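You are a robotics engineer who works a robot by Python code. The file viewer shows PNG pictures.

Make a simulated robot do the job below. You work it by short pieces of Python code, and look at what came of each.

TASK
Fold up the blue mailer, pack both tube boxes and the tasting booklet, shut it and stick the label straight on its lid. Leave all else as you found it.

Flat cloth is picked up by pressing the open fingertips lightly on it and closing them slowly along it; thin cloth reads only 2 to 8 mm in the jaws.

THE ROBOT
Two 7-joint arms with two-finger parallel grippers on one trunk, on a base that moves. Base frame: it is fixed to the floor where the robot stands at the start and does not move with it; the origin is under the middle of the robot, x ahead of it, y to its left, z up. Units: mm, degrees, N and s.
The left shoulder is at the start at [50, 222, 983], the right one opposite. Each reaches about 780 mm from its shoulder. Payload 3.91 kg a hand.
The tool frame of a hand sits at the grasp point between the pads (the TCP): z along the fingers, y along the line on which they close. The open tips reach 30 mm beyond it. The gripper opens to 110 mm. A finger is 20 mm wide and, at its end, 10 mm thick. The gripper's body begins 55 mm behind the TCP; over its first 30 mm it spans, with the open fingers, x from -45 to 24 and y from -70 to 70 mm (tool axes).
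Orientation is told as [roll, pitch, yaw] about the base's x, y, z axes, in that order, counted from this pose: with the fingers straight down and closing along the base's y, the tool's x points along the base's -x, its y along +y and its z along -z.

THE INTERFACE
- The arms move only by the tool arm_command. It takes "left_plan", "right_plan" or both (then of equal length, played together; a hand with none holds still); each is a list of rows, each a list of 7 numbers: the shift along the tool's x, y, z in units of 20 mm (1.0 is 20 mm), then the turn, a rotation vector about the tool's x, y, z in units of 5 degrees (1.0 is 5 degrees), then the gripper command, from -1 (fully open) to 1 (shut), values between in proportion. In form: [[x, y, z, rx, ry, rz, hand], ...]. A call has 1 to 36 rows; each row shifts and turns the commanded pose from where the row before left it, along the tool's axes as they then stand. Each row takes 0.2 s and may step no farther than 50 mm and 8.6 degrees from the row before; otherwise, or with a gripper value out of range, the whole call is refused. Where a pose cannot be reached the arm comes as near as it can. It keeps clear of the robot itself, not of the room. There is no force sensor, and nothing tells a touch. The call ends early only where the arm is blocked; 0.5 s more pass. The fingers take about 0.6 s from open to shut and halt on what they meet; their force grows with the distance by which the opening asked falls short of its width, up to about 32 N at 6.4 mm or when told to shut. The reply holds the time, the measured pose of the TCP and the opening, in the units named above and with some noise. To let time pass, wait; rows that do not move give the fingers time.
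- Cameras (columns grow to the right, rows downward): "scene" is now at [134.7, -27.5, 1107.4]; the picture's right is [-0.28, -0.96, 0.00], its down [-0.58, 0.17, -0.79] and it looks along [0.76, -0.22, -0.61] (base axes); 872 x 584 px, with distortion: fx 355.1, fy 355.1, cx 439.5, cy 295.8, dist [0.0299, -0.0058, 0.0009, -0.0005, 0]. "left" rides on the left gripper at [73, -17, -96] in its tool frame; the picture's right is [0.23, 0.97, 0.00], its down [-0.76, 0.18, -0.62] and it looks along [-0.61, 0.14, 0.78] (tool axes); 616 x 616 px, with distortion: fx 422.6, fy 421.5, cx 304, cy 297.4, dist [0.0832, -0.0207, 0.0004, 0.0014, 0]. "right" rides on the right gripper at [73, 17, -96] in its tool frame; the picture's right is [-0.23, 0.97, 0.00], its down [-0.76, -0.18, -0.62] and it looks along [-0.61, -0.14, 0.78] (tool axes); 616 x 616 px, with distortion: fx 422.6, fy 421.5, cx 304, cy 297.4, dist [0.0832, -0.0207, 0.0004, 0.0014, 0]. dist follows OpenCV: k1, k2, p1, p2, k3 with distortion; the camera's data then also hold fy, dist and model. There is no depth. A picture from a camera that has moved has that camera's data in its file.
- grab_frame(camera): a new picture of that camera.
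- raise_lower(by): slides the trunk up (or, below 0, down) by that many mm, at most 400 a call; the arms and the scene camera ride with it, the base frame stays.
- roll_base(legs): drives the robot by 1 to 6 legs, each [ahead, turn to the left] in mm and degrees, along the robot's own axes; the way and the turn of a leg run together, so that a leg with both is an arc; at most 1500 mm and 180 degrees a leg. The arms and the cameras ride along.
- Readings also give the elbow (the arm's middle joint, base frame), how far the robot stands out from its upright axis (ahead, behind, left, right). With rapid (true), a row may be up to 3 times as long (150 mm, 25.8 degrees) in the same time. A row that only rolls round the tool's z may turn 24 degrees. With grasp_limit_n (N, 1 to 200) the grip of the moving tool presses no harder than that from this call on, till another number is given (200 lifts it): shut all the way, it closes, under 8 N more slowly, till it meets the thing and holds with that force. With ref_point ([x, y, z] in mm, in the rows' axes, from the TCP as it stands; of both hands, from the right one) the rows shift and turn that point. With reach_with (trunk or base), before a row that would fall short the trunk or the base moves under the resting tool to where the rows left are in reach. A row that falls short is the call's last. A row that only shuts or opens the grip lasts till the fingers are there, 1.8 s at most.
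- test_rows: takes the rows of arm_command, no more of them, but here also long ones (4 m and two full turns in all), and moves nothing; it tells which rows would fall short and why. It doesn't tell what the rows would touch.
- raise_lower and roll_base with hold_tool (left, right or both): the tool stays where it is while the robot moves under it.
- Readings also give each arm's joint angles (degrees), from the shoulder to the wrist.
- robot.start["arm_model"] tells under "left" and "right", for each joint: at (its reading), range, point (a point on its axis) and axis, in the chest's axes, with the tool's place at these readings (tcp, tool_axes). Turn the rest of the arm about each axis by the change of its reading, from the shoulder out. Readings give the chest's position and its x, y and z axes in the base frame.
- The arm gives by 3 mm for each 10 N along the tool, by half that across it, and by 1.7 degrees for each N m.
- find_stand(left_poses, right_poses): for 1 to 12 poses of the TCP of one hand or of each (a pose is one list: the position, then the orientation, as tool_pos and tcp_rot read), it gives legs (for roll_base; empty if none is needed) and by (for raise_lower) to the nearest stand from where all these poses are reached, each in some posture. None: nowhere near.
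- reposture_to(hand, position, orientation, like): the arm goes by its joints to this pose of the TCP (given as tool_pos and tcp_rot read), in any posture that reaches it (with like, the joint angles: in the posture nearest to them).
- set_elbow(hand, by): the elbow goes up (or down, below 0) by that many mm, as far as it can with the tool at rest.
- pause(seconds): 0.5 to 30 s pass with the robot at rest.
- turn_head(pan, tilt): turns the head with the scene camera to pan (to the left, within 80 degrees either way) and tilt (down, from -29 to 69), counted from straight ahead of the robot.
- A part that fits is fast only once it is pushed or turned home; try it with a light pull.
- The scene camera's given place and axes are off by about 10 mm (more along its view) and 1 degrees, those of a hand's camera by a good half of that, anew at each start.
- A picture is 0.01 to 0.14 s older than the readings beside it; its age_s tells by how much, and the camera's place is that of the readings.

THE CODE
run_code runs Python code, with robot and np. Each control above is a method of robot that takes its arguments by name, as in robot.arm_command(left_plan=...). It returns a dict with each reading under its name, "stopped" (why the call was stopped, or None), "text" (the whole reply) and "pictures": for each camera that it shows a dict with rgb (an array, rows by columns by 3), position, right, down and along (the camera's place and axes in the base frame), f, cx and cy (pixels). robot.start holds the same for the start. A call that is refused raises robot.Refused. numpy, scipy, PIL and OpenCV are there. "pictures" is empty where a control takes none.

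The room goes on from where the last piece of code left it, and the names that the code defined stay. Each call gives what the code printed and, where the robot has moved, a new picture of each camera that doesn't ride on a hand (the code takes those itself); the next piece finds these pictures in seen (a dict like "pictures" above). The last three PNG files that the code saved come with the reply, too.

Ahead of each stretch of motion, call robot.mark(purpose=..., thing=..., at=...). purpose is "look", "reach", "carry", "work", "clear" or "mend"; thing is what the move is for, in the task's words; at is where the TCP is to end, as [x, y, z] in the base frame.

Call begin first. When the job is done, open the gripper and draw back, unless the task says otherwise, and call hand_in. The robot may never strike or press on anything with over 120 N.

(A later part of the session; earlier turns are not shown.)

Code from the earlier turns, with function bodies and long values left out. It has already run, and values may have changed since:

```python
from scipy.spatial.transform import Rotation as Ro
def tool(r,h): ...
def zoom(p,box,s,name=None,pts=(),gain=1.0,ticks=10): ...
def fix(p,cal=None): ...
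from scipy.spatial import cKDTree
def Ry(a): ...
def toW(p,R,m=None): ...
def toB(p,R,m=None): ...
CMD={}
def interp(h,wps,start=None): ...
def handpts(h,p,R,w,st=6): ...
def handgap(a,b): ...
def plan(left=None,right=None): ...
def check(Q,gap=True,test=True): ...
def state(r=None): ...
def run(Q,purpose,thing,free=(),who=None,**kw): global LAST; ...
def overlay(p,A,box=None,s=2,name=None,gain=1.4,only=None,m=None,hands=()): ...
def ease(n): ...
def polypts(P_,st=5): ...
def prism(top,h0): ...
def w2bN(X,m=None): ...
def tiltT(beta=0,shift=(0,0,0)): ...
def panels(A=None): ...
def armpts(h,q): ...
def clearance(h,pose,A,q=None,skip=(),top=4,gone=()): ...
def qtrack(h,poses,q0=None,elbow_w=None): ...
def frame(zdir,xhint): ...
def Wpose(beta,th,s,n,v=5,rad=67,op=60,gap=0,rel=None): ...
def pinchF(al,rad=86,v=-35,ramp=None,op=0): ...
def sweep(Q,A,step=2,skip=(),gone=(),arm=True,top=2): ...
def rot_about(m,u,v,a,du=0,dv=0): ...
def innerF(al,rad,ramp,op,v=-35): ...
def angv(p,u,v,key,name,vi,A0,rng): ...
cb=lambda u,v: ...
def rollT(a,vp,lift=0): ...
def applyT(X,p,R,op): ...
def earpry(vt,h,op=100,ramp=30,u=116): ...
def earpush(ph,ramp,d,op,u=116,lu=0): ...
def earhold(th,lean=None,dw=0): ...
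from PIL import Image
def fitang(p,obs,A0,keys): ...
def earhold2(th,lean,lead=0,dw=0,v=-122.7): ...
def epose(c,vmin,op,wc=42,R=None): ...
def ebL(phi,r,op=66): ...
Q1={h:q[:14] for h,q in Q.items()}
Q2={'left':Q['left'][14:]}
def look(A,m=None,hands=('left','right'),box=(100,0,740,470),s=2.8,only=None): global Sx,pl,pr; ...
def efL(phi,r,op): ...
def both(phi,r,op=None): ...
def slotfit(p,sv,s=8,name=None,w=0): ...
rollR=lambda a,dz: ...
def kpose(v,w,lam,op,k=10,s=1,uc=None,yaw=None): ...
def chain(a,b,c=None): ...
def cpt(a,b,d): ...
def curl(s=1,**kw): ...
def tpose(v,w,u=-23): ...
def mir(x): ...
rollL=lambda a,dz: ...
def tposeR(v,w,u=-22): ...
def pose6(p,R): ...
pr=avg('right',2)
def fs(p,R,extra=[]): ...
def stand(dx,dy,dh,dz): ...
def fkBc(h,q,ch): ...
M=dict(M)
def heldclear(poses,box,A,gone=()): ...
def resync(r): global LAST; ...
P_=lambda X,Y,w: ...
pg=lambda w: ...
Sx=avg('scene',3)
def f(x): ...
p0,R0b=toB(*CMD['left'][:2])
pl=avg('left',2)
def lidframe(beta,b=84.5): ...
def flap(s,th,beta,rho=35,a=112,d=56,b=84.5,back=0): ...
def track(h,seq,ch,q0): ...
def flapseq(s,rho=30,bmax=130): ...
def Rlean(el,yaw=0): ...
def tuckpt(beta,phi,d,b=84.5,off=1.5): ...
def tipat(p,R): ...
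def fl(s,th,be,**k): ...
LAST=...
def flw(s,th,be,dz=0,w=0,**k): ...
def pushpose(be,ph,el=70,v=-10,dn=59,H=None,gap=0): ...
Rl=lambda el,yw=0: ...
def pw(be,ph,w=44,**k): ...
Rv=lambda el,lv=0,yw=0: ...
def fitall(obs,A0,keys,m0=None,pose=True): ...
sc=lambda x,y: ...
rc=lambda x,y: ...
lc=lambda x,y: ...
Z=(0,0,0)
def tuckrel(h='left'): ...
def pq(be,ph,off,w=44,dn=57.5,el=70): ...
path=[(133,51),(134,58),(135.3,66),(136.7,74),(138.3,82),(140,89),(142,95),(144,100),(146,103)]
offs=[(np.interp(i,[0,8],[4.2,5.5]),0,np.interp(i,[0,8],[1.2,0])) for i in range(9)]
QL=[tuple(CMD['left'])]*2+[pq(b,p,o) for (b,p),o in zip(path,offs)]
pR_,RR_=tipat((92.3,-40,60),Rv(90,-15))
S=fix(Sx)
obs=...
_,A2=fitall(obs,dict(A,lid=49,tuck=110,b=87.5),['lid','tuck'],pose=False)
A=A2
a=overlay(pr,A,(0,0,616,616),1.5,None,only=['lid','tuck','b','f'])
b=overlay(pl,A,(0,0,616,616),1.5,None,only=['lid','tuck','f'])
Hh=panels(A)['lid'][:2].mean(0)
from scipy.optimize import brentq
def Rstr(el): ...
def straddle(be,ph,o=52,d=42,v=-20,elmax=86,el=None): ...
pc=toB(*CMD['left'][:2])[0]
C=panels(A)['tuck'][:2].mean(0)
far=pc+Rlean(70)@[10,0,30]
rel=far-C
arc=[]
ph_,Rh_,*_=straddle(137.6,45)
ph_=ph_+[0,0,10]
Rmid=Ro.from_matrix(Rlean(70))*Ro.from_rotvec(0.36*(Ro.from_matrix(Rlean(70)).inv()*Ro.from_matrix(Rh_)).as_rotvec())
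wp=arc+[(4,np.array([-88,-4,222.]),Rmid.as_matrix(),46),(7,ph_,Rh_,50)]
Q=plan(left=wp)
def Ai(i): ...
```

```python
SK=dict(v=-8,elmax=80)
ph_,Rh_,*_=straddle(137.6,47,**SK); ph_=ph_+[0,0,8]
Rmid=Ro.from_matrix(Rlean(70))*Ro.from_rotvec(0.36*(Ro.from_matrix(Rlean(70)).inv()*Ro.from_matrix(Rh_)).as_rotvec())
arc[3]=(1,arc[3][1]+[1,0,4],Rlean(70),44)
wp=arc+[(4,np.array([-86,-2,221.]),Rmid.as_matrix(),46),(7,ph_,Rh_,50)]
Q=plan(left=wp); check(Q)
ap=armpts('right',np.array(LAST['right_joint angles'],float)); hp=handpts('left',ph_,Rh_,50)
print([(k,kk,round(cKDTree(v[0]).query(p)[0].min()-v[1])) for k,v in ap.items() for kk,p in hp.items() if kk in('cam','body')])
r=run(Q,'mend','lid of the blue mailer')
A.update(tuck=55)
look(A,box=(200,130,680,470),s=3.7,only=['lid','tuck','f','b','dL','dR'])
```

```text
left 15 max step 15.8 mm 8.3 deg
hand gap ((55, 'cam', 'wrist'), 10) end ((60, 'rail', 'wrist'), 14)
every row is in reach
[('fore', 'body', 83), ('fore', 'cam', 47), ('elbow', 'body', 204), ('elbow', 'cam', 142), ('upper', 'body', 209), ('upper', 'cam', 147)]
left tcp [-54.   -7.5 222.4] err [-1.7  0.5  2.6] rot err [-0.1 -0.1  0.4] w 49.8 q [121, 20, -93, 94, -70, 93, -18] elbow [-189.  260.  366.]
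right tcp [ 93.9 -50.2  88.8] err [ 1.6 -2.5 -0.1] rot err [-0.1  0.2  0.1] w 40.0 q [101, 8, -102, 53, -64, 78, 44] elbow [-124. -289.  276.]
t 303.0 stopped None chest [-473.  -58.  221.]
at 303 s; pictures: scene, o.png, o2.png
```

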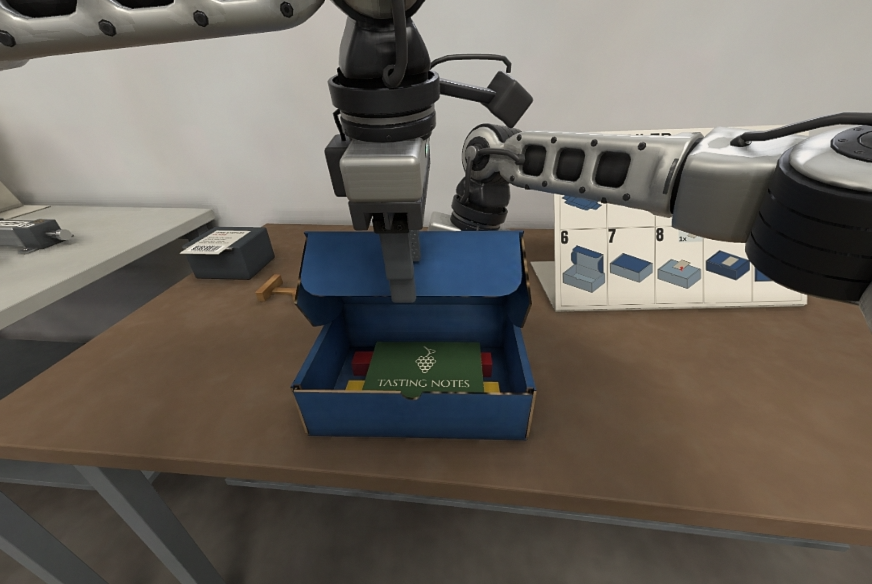

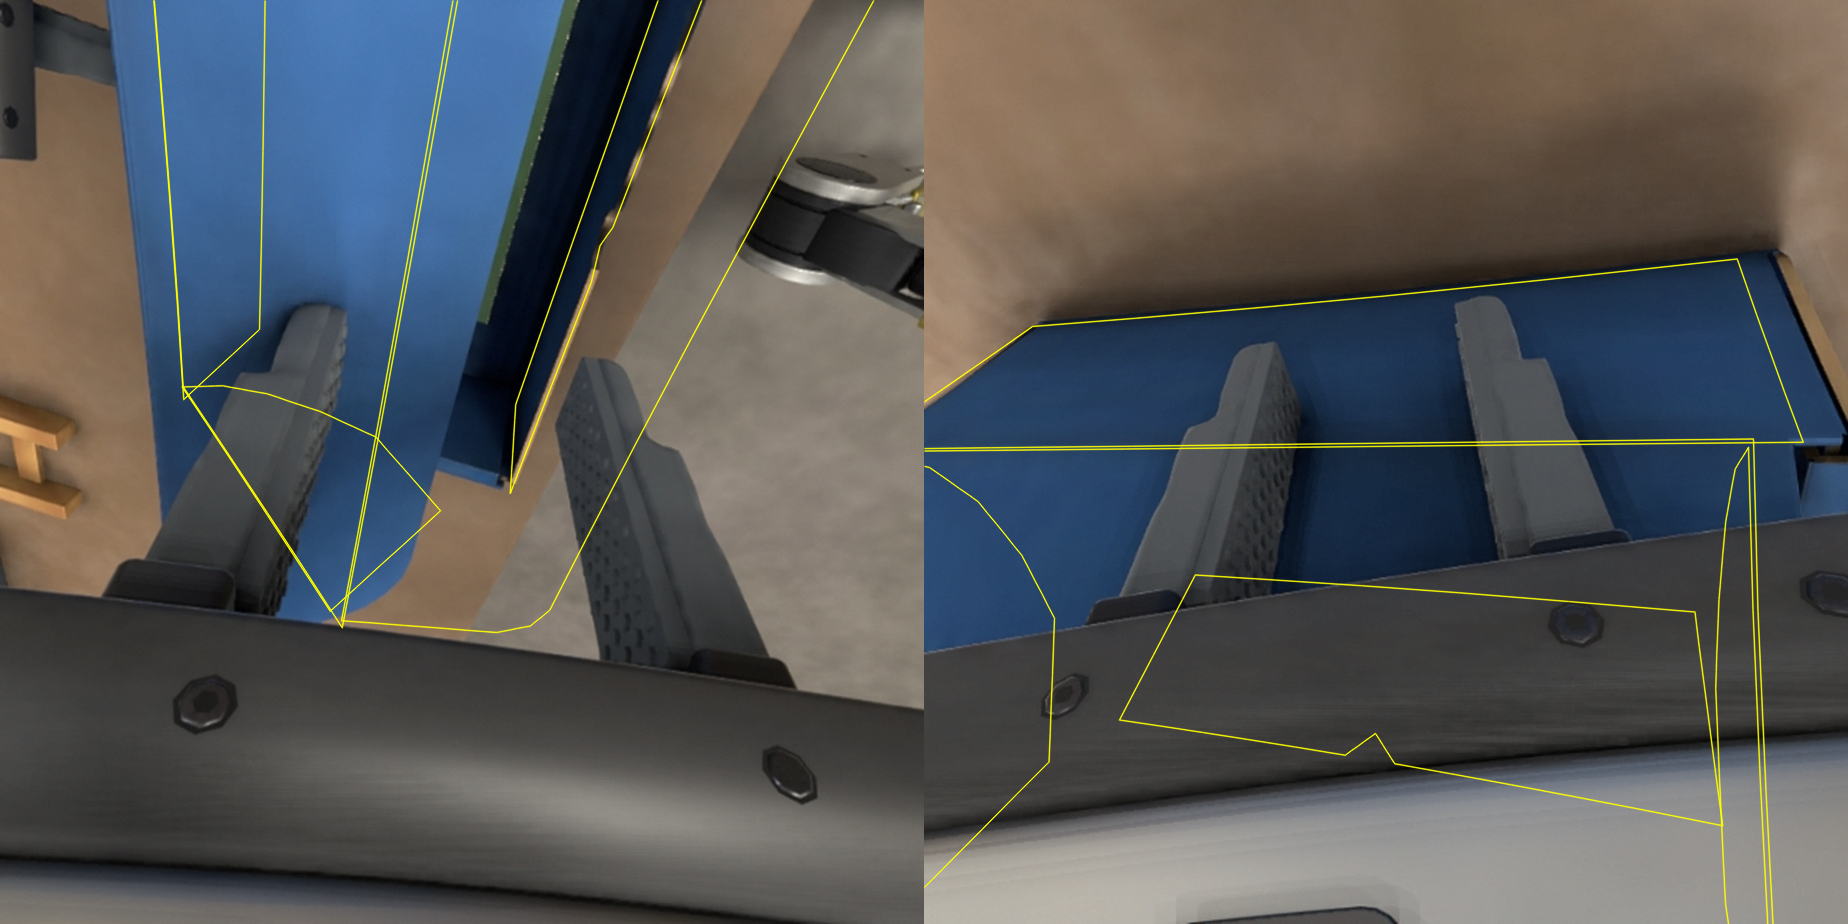

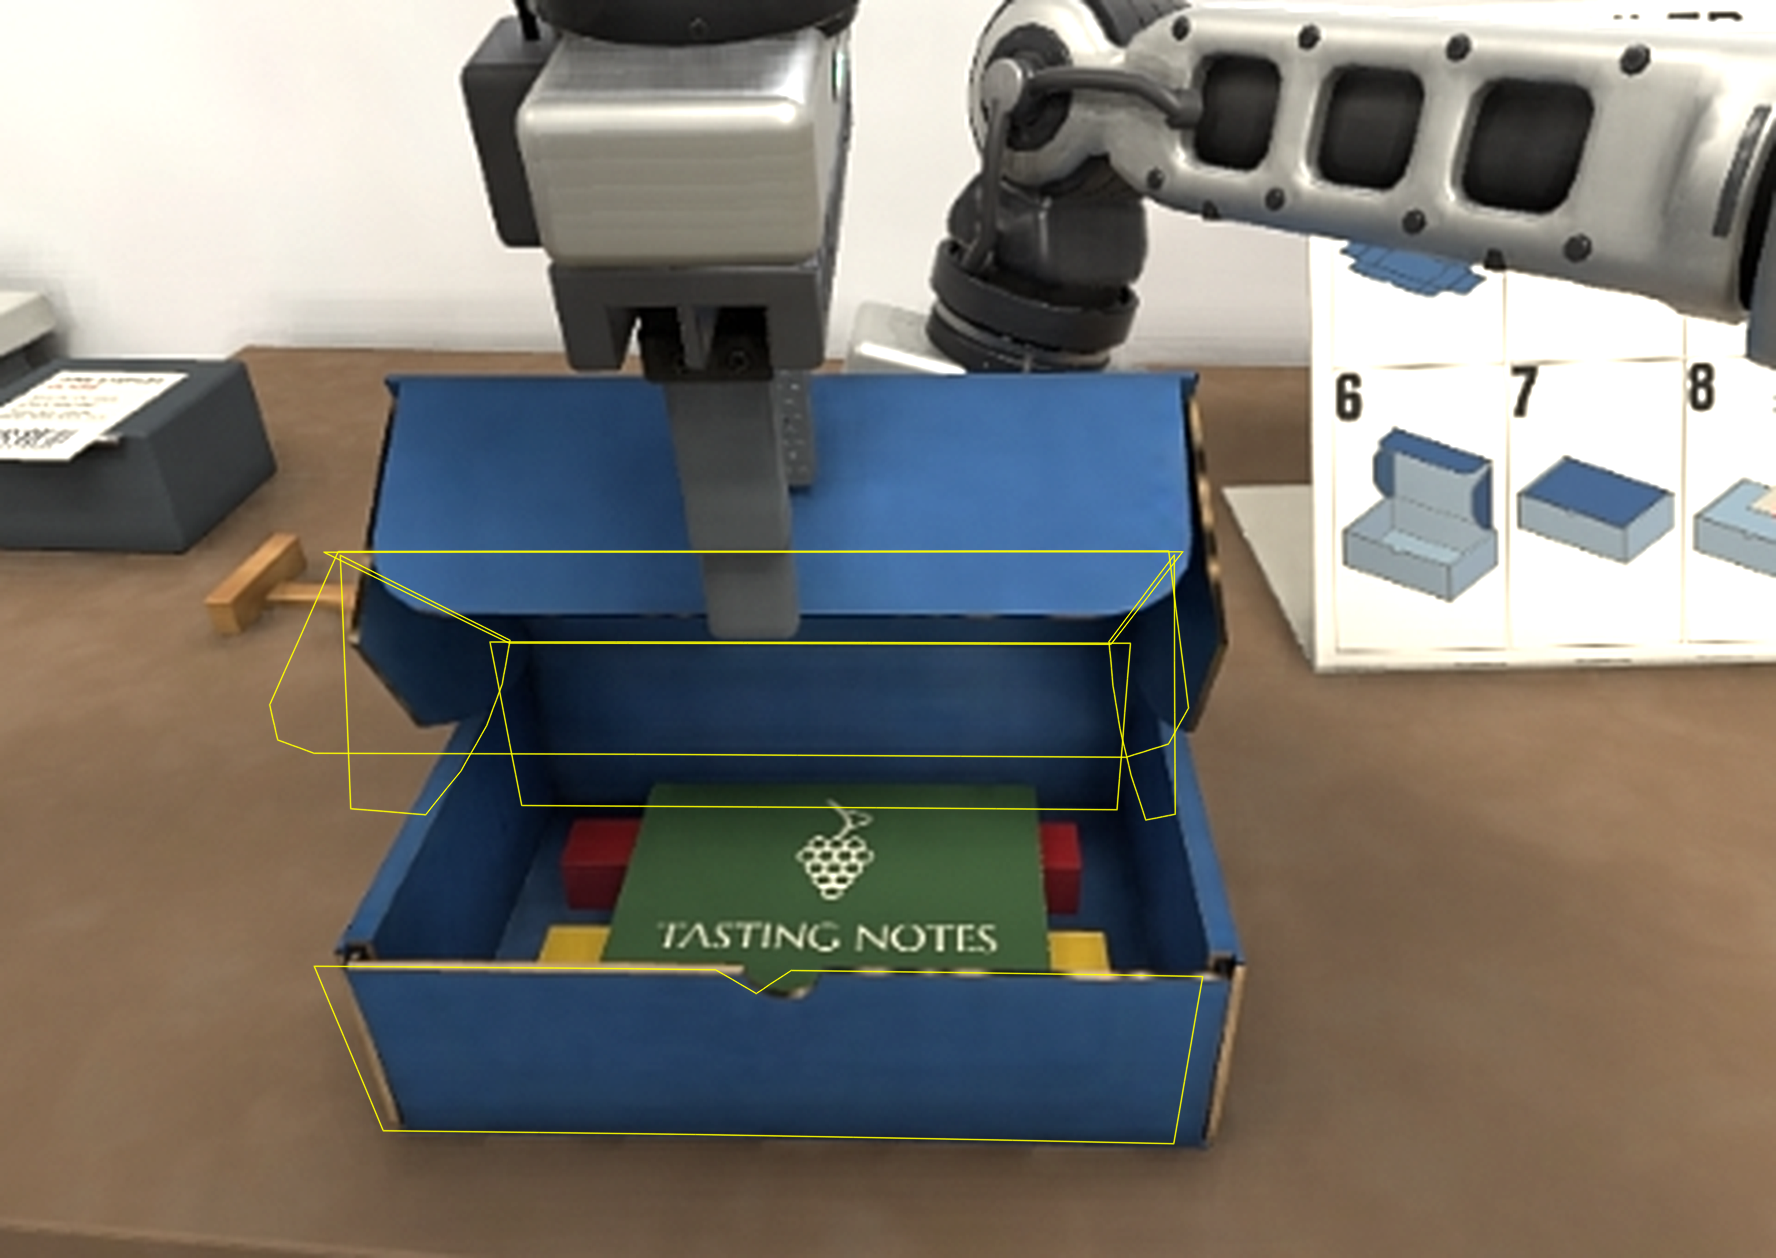

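```python
S=fix(Sx); Ll=fix(pl); Rr2=fix(pr)
obs=[(S,'f',2,Z,sc(347,963)),(S,'f',6,Z,sc(1237,977)),(S,'f',1,(-1,0,-1),sc(403,1130)),(S,'f',0,(-1,0,-1),sc(1207,1146)),
(S,'lid',2,Z,sc(386,380)),(S,'lid',3,Z,sc(1197,378)),(S,'tuck',4,Z,sc(425,612)),(S,'tuck',5,Z,sc(1125,616)),(S,'dL',5,Z,sc(353,640)),(S,'dR',5,Z,sc(1224,642)),(S,'dL',4,Z,sc(418,724)),(S,'dR',4,Z,sc(1194,729)),
(Rr2,'b',1,(1,0,-1),rc(1038,322)),(Rr2,'b',0,(1,0,-1),rc(1776,250)),(Rr2,'b',3,(1,0,0),rc(1842,441))]
m2,A2=fitall(obs,dict(A,lid=27,tuck=110),['b','f','lid','tuck','dL','dR'])
M.update(m2); A=A2; print(A['b']+A['lid'])
a=overlay(pr,A,(0,0,616,616),1.5,None,only=['lid','tuck','b','f','dR']); b=overlay(pl,A,(0,0,616,616),1.5,None,only=['lid','tuck','f']); Image.fromarray(np.hstack([b,a])).save('o.png'); overlay(Sx,A,(260,215,560,450),6,'o2.png',only=['lid','tuck','f','dL','dR','iL','iR']);
zoom(S,(270,280,550,370),6.5,'z.png',gain=2)
print(panels(A)['tuck'].round(1),panels(A)['dL'].round(1)); state()
p,R=toB(*tool(LAST,'left')); print([ (p+R@[0,y,30]).round(1) for y in(-35,-25,25,35)])
```

```text
shift [ 0.8 -6.4  0. ] yaw 0.06 {'b': np.float64(89.0), 'f': np.float64(86.0), 'lid': np.float64(28.2), 'tuck': np.float64(104.5), 'dL': np.float64(86.0), 'dR': np.float64(83.3)} [-2.3  0.4 -2.9 -0.8  0.3  1.  -3.2  0.2 -2.7 -0.5 -0.6 -1.3 -0.   0.5
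  0.2 -0.4 -0.4  0.2  0.3 -0.2  0.3  1.  -0.4  0.3  4.2 -1.1 -6.3 -2.2
  4.8  1. ]
117.15025753838957
[[  10.9 -112.   213.4]
 [  10.9  112.   213.4]
 [ -30.6  110.   176.5]
 [ -38.8  104.   169.2]
 [ -41.8   94.   166.5]
 [ -41.8  -94.   166.5]
 [ -38.8 -104.   169.2]
 [ -30.6 -110.   176.5]] [[ 79.3 114.6  79.2]
 [ 62.  115.8  74.8]
 [ 41.4 117.   77.7]
 [ 15.9 118.2  88.2]
 [-10.7 119.3 105. ]
 [-35.8 119.3 153.9]
 [ 13.6 114.6 207.3]]
left tcp [-54.9  -1.  222.4] err [-1.7  0.5  2.6] rot err [-0.1 -0.1  0.4] w 49.8 q [121, 20, -93, 94, -70, 93, -18] elbow [-190.  266.  366.]
right tcp [ 93.  -43.9  88.8] err [ 1.6 -2.5 -0.1] rot err [-0.1  0.2  0.1] w 40.0 q [101, 8, -102, 53, -64, 78, 44] elbow [-125. -283.  276.]
t 303.0 stopped None chest [-474.  -51.  221.]
[array([-15.2,  -0.9, 199. ]), array([-25. ,  -0.9, 197.3]), array([-74.2,  -1.2, 188.5]), array([-84.1,  -1.3, 186.8])]
at 303 s; pictures: o.png, o2.png, z.png
```

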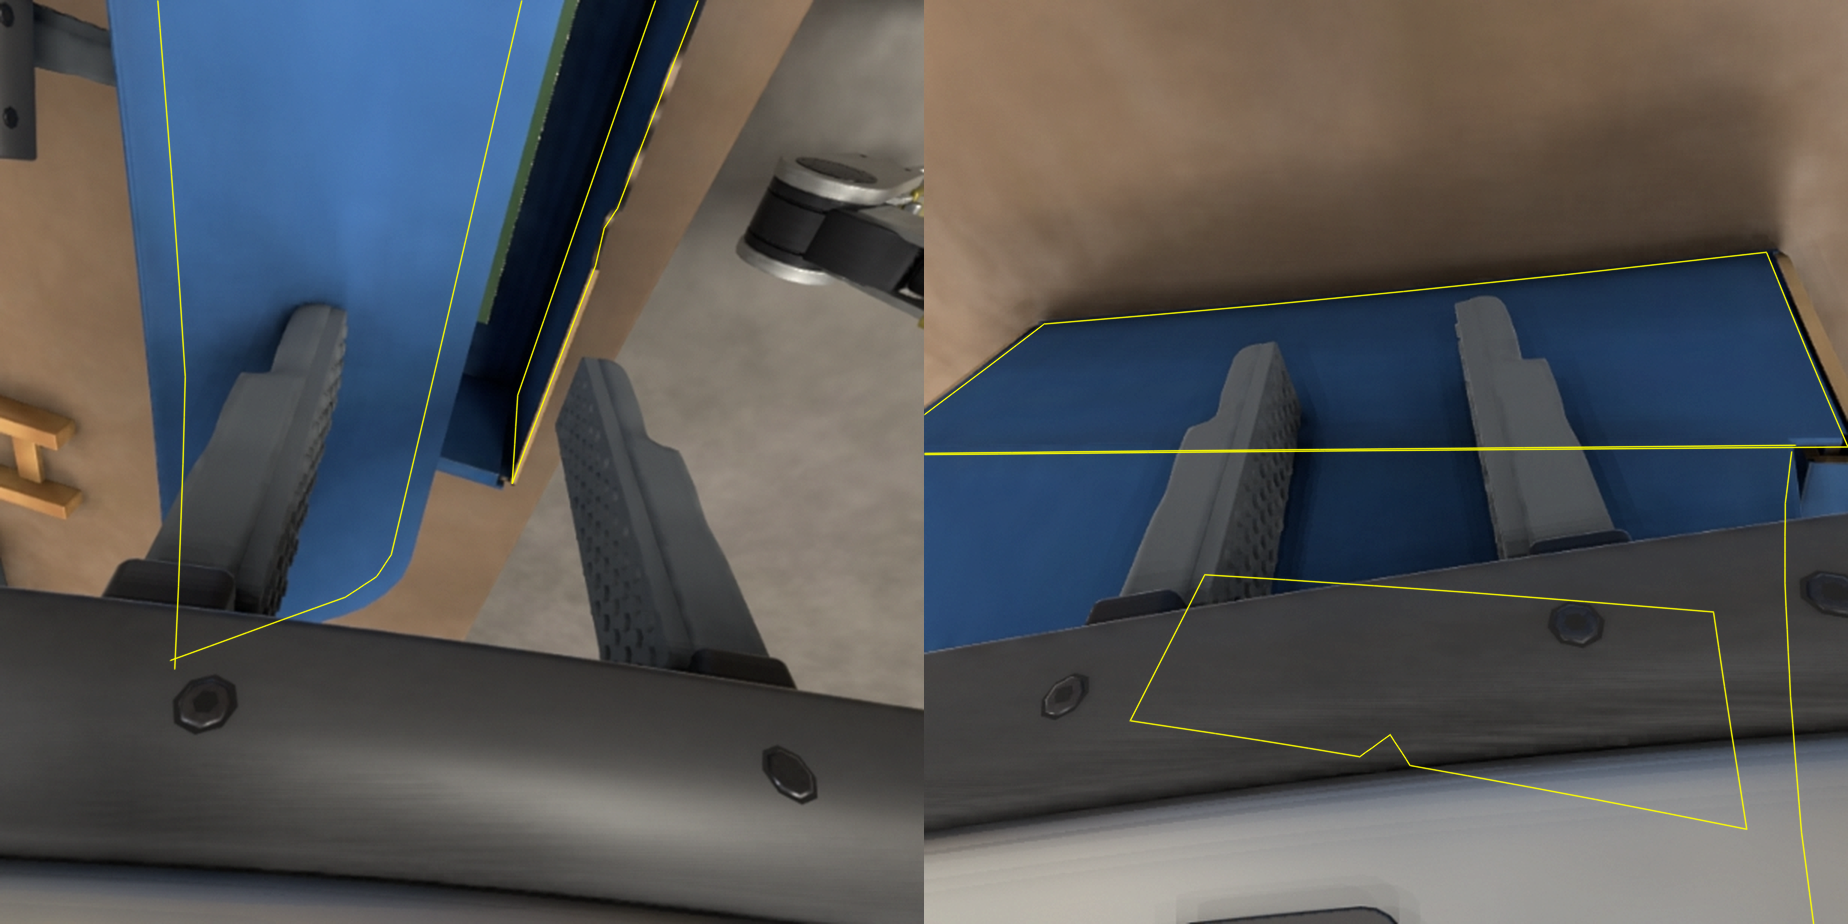

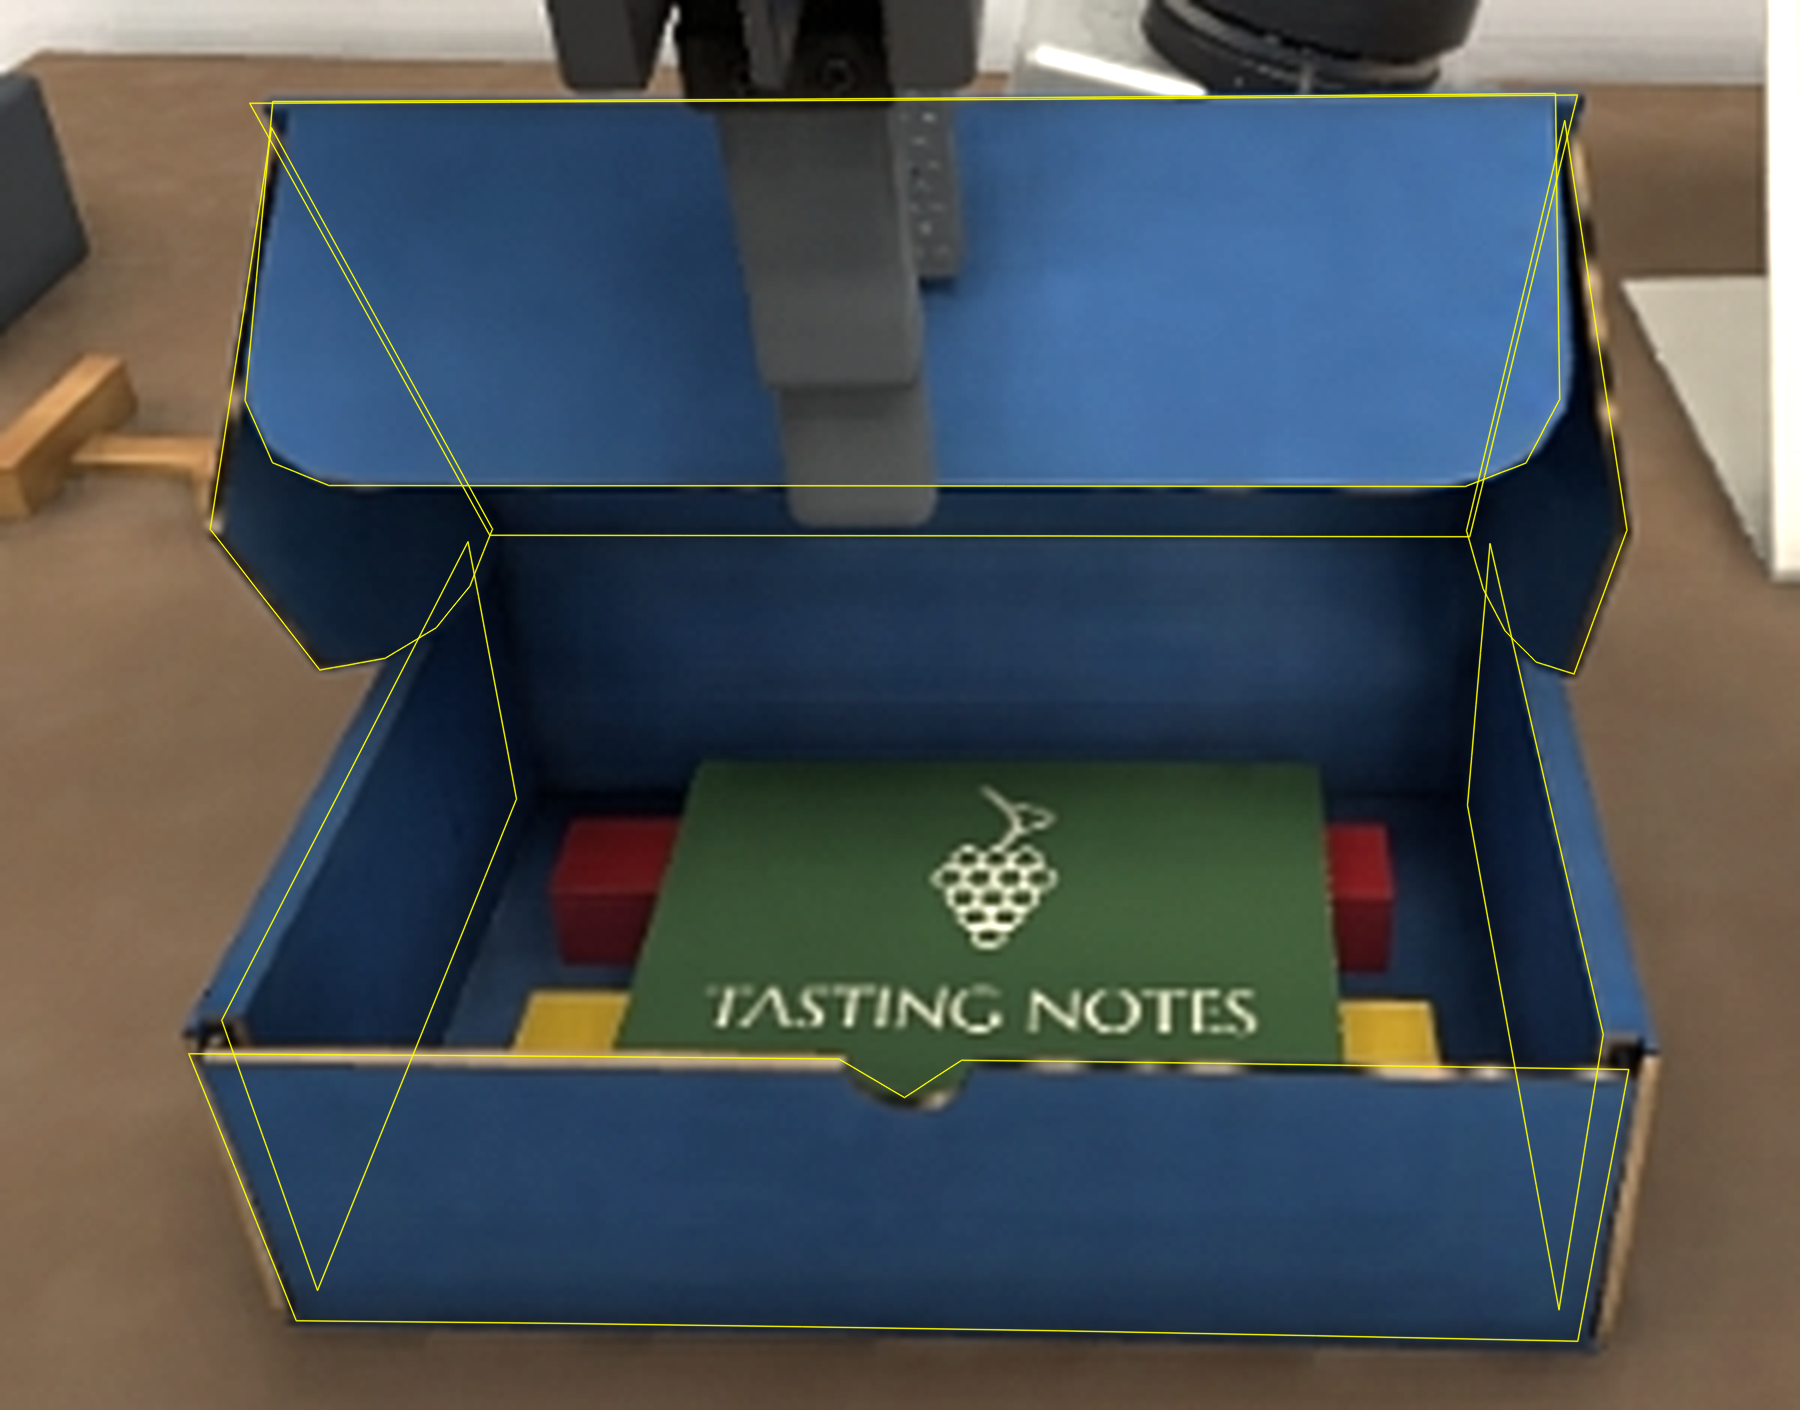

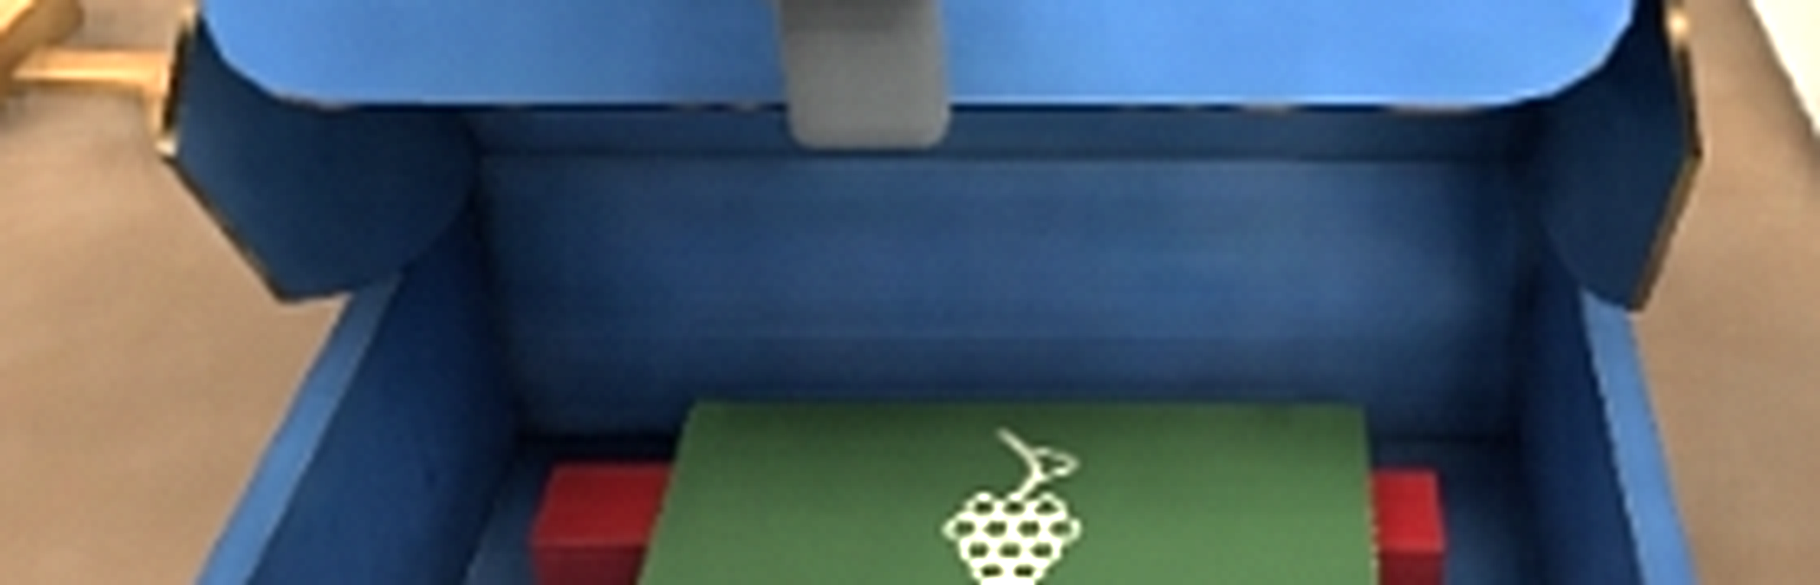

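```python
pc,Rc=toB(*CMD['left'][:2])
def lean(p,R,a,o):
    "lean the wrist toward +v by a about the line through the two lower tip corners"
    piv=p+R@[-10,0,30]; y=R[:,1]; T=Ro.from_rotvec(np.radians(a)*y).as_matrix()
    if (T@(-R[:,2]))[1]<0: T=T.T
    return piv+T@(p-piv),T@R
Rup=lean(pc,Rstr(84),8,50)[1]
tip0=pc+Rc@[0,0,30]; print(tip0)
wp=[(2,*tipat(tip0+[-3,0,14],Rc),50),(3,*tipat(tip0+[-3,0,40],Rup),50)]
Q=plan(left=wp); check(Q)
r=run(Q,'mend','lid of the blue mailer')
A.update(tuck=62)
look(A,box=(200,130,680,470),s=3.7,only=['lid','tuck','f','b','dL','dR'])
```

```text
[-47.92185831  -1.52131925 190.29567365]
left 5 max step 11.0 mm 3.0 deg
hand gap ((61, 'rail', 'wrist'), 0) end ((67, 'tip-1', 'wrist'), 4)
every row is in reach
left tcp [-53.5   2.3 260. ] err [ 0.6 -0.4  0.2] rot err [-0.4 -0.   0.4] w 50.6 q [121, 23, -88, 89, -64, 94, -22] elbow [-192.  279.  366.]
right tcp [ 90.7 -44.   88.8] err [-0.7 -2.6 -0.1] rot err [-0.2  0.2  0.1] w 40.1 q [101, 8, -102, 53, -64, 78, 44] elbow [-125. -283.  276.]
t 304.7 stopped None chest [-474.  -51.  221.]
at 305 s; pictures: scene, o.png, o2.png
```

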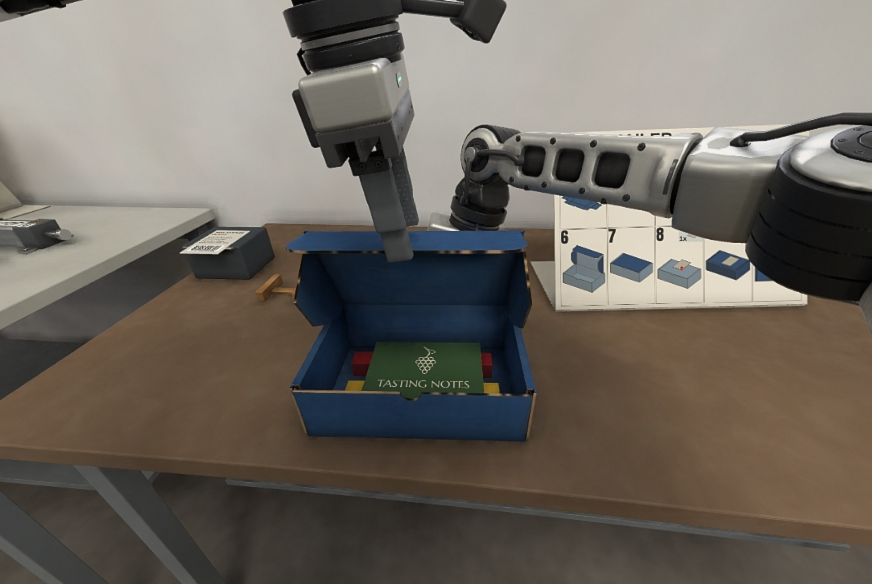

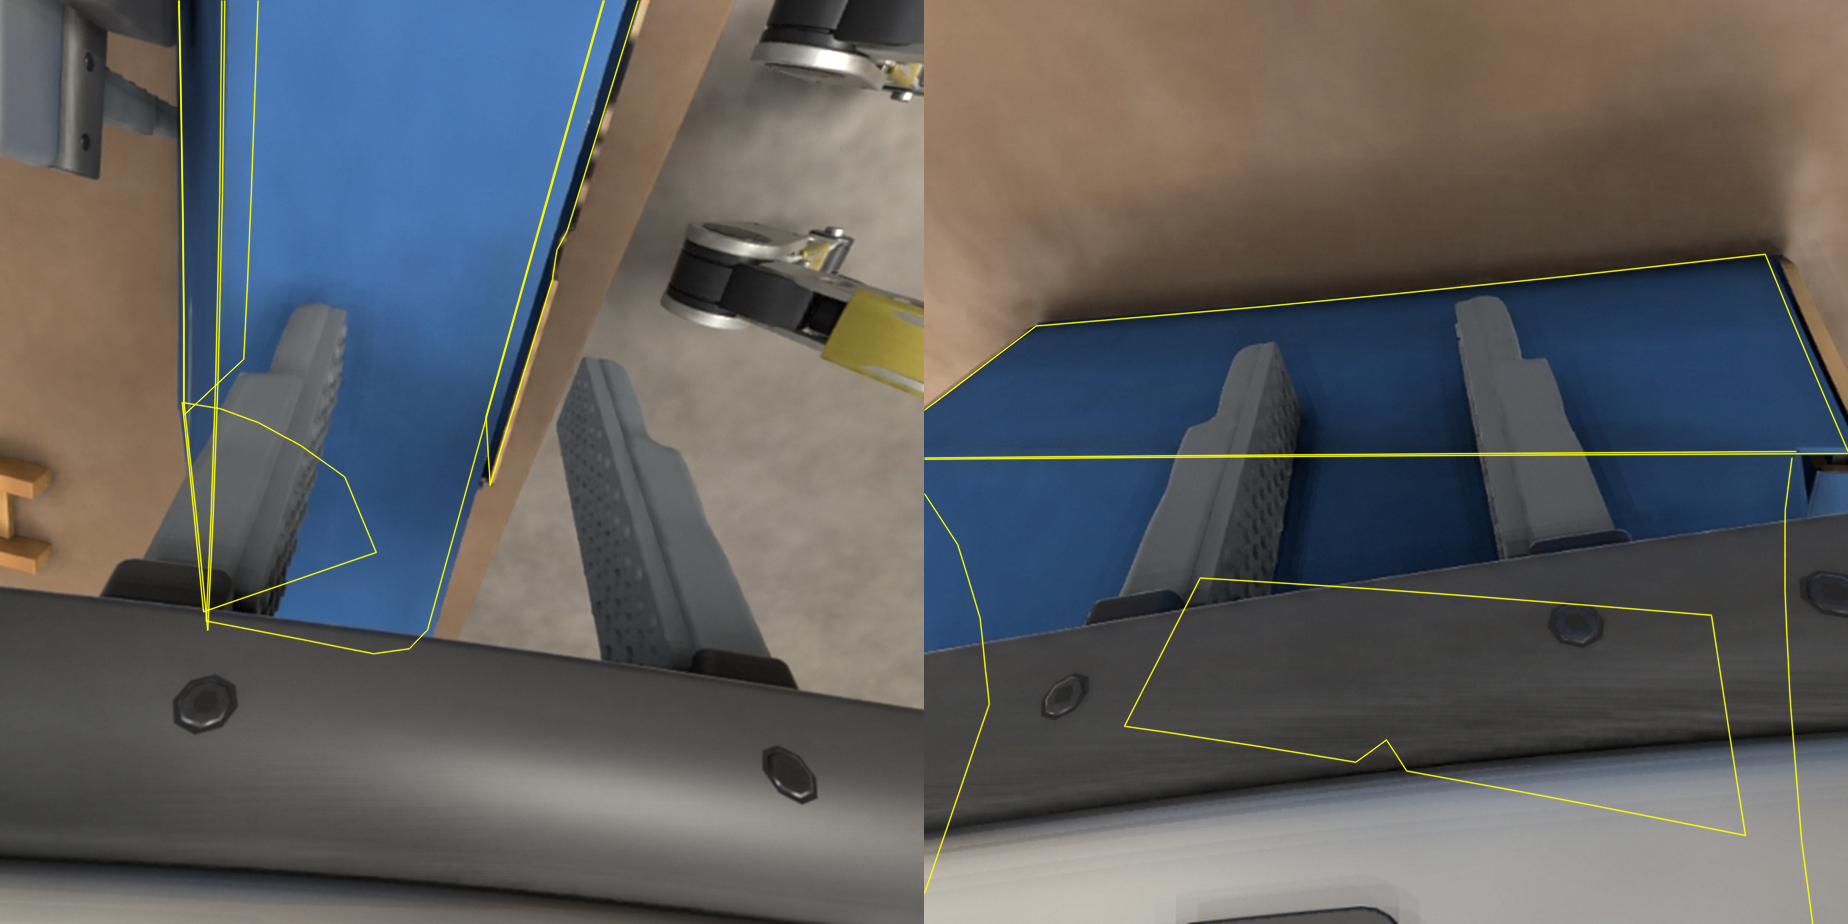

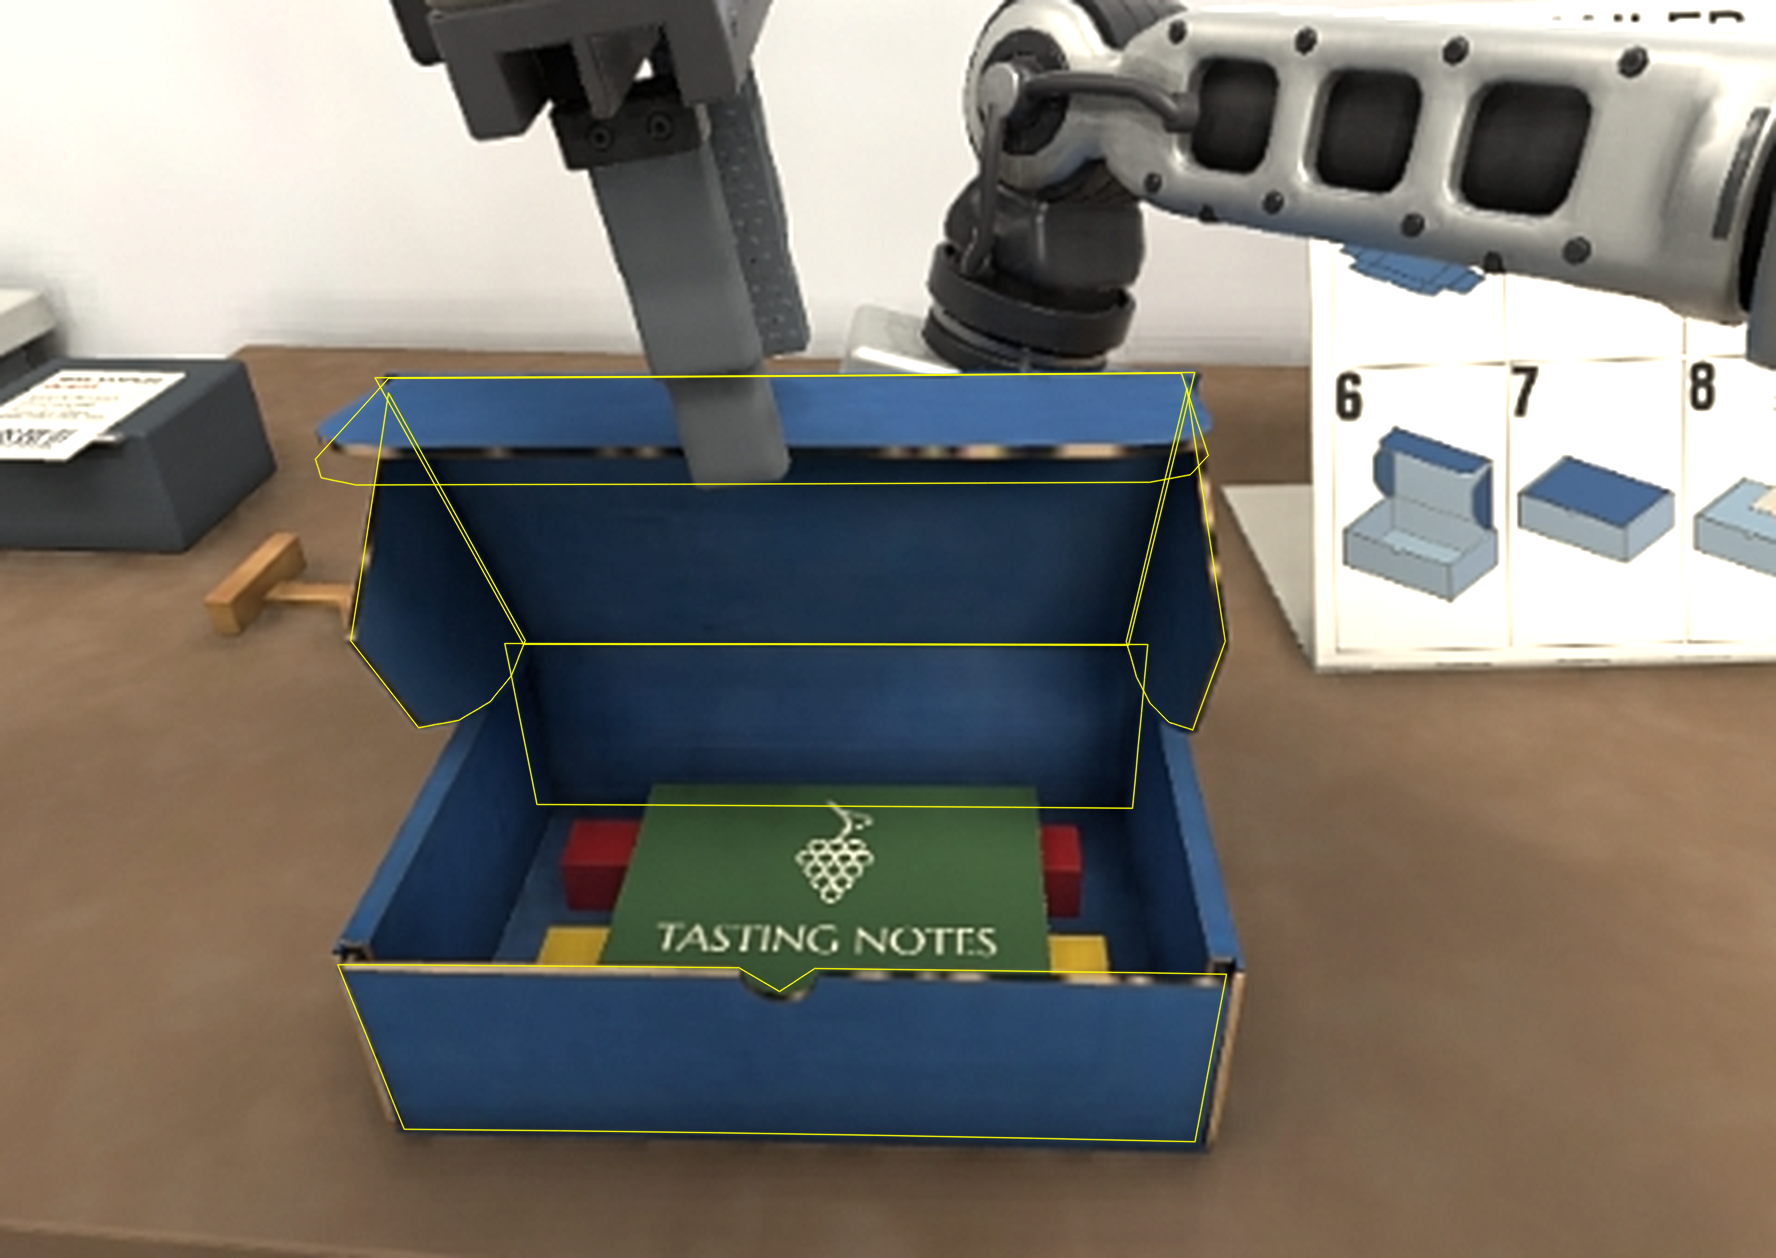

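```python
S=fix(Sx)
obs=[(S,'lid',2,Z,sc(384,380)),(S,'lid',3,Z,sc(1199,378)),(S,'tuck',4,Z,sc(358,452)),(S,'tuck',5,Z,sc(1160,453))]
_,A=fitall(obs,A,['lid','tuck'],pose=False); print(A['b']+A['lid'])
Hh=panels(A)['lid'][:2].mean(0); print(Hh)
def sp(be,ph,ln,v=-3,dz=0,o=46,d=40,w=44.5,**k):
    p,R,el,e,g=straddle(be,ph,o=o,d=d,v=v,elmax=89,**k); p,R=lean(p+[0,0,dz],R,ln,o); return p,R,w,el,e,g
pathS=[(117,55,14,-2,9),(117,58,15,-2,0),(117,70,15,-2,0),(117,82,15,-2,0),(117.5,92,15,-2,0),(119.5,98,15,-2,0),(123,100,14,-2,0),(127,101,12.5,-3,0),(131,102,11,-4,0),(135,103,9,-5,0),(139,103.5,7,-6,0),(143,104,5,-7,0),(146.5,104.5,3,-8,0),(149,105,2,-8,0)]
ap=armpts('right',np.array(LAST['right_joint angles'],float))
for be,ph,ln,v,dz in pathS:
    p,R,w,el,e,g=sp(be,ph,ln,v,dz); hp=handpts('left',p,R,w)
    print(be,ph,p.round(1),'el',round(el),'e',round(e),'gap',round(g,1),handgap((*toW(p,R),w),CMD['right']),min((round(cKDTree(vv[0]).query(pp)[0].min()-vv[1]),k,kk) for k,vv in ap.items() for kk,pp in hp.items()))
p0,R0s,*_=sp(117,55,14,-2,9)
tipn=toB(*CMD['left'][:2])[0]+toB(*CMD['left'][:2])[1]@[0,0,30]
Q1=interp('left',[(2,*tipat(tipn+[12,0,9],sp(117,55,11,-2,el=87)[1]),47),(3,p0,R0s,44.5)])
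Q2=[(*toW(*sp(*a)[:2]),44.5) for a in pathS[1:]]
Q={'left':Q1+Q2}; check(Q)
for i,q in enumerate(Q1): print(i,clearance('left',q,A,top=2))
```

```text
shift [0. 0. 0.] yaw 0.0 {'lid': np.float64(28.3), 'tuck': np.float64(55.5)} [-2.5 -0.4 -1.1 -1.3 -2.6  0.8 -2.  -0.4]
117.25295578646507
[79.28681497  0.         77.4756662 ]
117 55 [ -6.7   5.6 260.9] el 89 e -4 gap 7.9 (31, 'tip-1', 'wrist') (67, 'fore', 'fin-1')
117 58 [ -7.    6.1 249.9] el 89 e -2 gap 6.7 (33, 'tip-1', 'wrist') (67, 'fore', 'cam')
117 70 [ -7.2   6.1 241.5] el 89 e 5 gap 2.8 (31, 'cam', 'wrist') (60, 'fore', 'cam')
117 82 [ -5.6   6.1 233.3] el 89 e 13 gap 0.4 (24, 'cam', 'wrist') (53, 'fore', 'cam')
Traceback (most recent call last):
  File "code159", line 10, in <module>
    p,R,w,el,e,g=sp(be,ph,ln,v,dz); hp=handpts('left',p,R,w)
                 ~~^^^^^^^^^^^^^^^
  File "code159", line 6, in sp
    p,R,el,e,g=straddle(be,ph,o=o,d=d,v=v,elmax=89,**k); p,R=lean(p+[0,0,dz],R,ln,o); return p,R,w,el,e,g
               ~~~~~~~~^^^^^^^^^^^^^^^^^^^^^^^^^^^^^^^^
  File "code155", line 9, in straddle
    if el is None: el=elmax if f(elmax)>0 else brentq(f,30,elmax)
                                               ~~~~~~^^^^^^^^^^^^
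ValueError: f(a) and f(b) must have different signs
at 305 s; pictures: none, as the robot has not moved
```

```python
def straddle(be,ph,o=52,d=42,v=-20,elmax=86,el=None):
    ea=np.array([np.cos(np.radians(be)),0,np.sin(np.radians(be))]); nl=np.array([ea[2],0,-ea[0]]); g=np.radians(be+ph)
    et=np.array([np.cos(g),0,np.sin(g)]); no=np.array([np.sin(g),0,-np.cos(g)]); C=Hh+152*ea; P1=C+d*et+1.5*no
    yp=lambda e:np.array([np.sin(np.radians(e)),0,np.cos(np.radians(e))]); f=lambda e:(P1+o*yp(e)-C)@nl-1.5
    if el is None: el=elmax if f(elmax)>0 else brentq(f,180-be,elmax)
    R=Rstr(el); p,_=tipat(P1+o/2*yp(el)+[0,v,0],R); return p,R,el,-(P1+o*yp(el)-C)@ea,f(el)
pathS=[(117,55,17,3,9),(117,58,19,3,0),(117,70,20,3,0),(117,82,20,3,0),(117.5,92,20,3,0),(119.5,98,20,3,0),(123,100,19,3,0),(127,101,17,2,0),(131,102,14,1,0),(135,103,11,0,0),(139,103.5,8,-1,0),(143,104,5,-2,0),(146.5,104.5,3,-3,0),(149,105,2,-3,0)]
for be,ph,ln,v,dz in pathS:
    p,R,w,el,e,g=sp(be,ph,ln,v,dz); hp=handpts('left',p,R,w)
    print(be,ph,p.round(1),'el',round(el),'e',round(e),'gap',round(g,1),handgap((*toW(p,R),w),CMD['right']),min((round(cKDTree(vv[0]).query(pp)[0].min()-vv[1]),k,kk) for k,vv in ap.items() for kk,pp in hp.items()))
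p0,R0s,*_=sp(*pathS[0])
Q1=interp('left',[(2,*tipat(tipn+[12,1,9],sp(117,55,12,-2,el=87)[1]),47),(3,p0,R0s,44.5)])
Q2=[(*toW(*sp(*a)[:2]),44.5) for a in pathS[1:]]
Q={'left':Q1+Q2}; check(Q)
for i,q in enumerate(Q1): print(i,clearance('left',q,A,top=2))
```

```text
117 55 [ -6.7  12.2 261. ] el 89 e -4 gap 7.9 (35, 'tip-1', 'wrist') (72, 'fore', 'fin-1')
117 58 [ -7.   13.3 249.9] el 89 e -2 gap 6.7 (37, 'tip-1', 'wrist') (75, 'fore', 'fin-1')
117 70 [ -7.2  13.9 241.5] el 89 e 5 gap 2.8 (39, 'tip-1', 'wrist') (73, 'fore', 'cam')
117 82 [ -5.6  13.9 233.3] el 89 e 13 gap 0.4 (32, 'cam', 'wrist') (66, 'fore', 'cam')
117.5 92 [ -4.6  13.9 226.3] el 88 e 20 gap 0.0 (28, 'cam', 'wrist') (62, 'fore', 'cam')
119.5 98 [ -7.1  13.9 219.5] el 87 e 24 gap 0.0 (29, 'cam', 'wrist') (61, 'fore', 'cam')
123 100 [-14.5  13.3 212.8] el 84 e 26 gap -0.0 (38, 'cam', 'wrist') (63, 'fore', 'cam')
127 101 [-23.   11.2 205.3] el 80 e 27 gap -0.0 (44, 'tip-1', 'bump') (64, 'fore', 'cam')
131 102 [-30.9   8.6 197.3] el 76 e 28 gap 0.0 (47, 'tip-1', 'bump') (63, 'fore', 'cam')
135 103 [-38.2   5.9 188.7] el 72 e 29 gap -0.0 (51, 'tip-1', 'bump') (62, 'fore', 'cam')
139 103.5 [-45.1   3.3 179.7] el 69 e 29 gap -0.0 (55, 'tip-1', 'bump') (62, 'fore', 'cam')
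143 104 [-51.4   0.7 170.3] el 65 e 30 gap 0.0 (59, 'tip-1', 'bump') (63, 'fore', 'cam')
146.5 104.5 [-56.2  -1.4 161.8] el 62 e 30 gap 0.0 (62, 'tip-1', 'bump') (66, 'fore', 'cam')
149 105 [-59.2  -1.9 155.6] el 59 e 31 gap 0.0 (65, 'tip-1', 'bump') (70, 'fore', 'cam')
Traceback (most recent call last):
  File "code160", line 12, in <module>
    Q1=interp('left',[(2,*tipat(tipn+[12,1,9],sp(117,55,12,-2,el=87)[1]),47),(3,p0,R0s,44.5)])
                                ^^^^
NameError: name 'tipn' is not defined
at 305 s; pictures: none, as the robot has not moved
```

```python
tipn=toB(*CMD['left'][:2])[0]+toB(*CMD['left'][:2])[1]@[0,0,30]
Q1=interp('left',[(2,*tipat(tipn+[12,1,9],sp(117,55,12,-2,el=87)[1]),50),(3,p0,R0s,44.5)]); Q1=[(p,R,50 if i<1 else 44.5) for i,(p,R,w) in enumerate(Q1)]
Q2=[(*toW(*sp(*a)[:2]),44.5) for a in pathS[1:]]
check({'left':Q1+Q2})
cl=[clearance('left',q,A,top=1)[0] for q in Q1]; print(cl)
if min(c[0] for c in cl)>=5:
    r=run({'left':Q1+Q2[:7]},'work','lid of the blue mailer')
    A.update(tuck=101,lid=127-A['b'],dL=87,dR=87)
    look(A,box=(200,130,680,470),s=3.7,only=['lid','tuck','f','b','dL','dR'])
```

```text
left 18 max step 15.1 mm 4.9 deg
hand gap ((28, 'cam', 'wrist'), 8) end ((65, 'tip-1', 'bump'), 17)
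every row is in reach
[(15, 'tip+1', 'tuck'), (14, 'tip+1', 'tuck'), (12, 'tip+1', 'tuck'), (10, 'tip+1', 'tuck'), (10, 'tip+1', 'tuck')]
left tcp [-26.5  10.7 206.9] err [-3.5 -0.5  1.6] rot err [-0.3  0.1  0.2] w 44.9 q [113, 31, -89, 96, -70, 80, -26] elbow [-191.  313.  325.]
right tcp [ 90.5 -44.1  88.5] err [-0.9 -2.6 -0.4] rot err [-0.2 -0.   0.2] w 40.1 q [101, 8, -103, 53, -64, 78, 44] elbow [-123. -284.  275.]
t 307.6 stopped None chest [-474.  -49.  222.]
at 308 s; pictures: scene, o.png, o2.png
```

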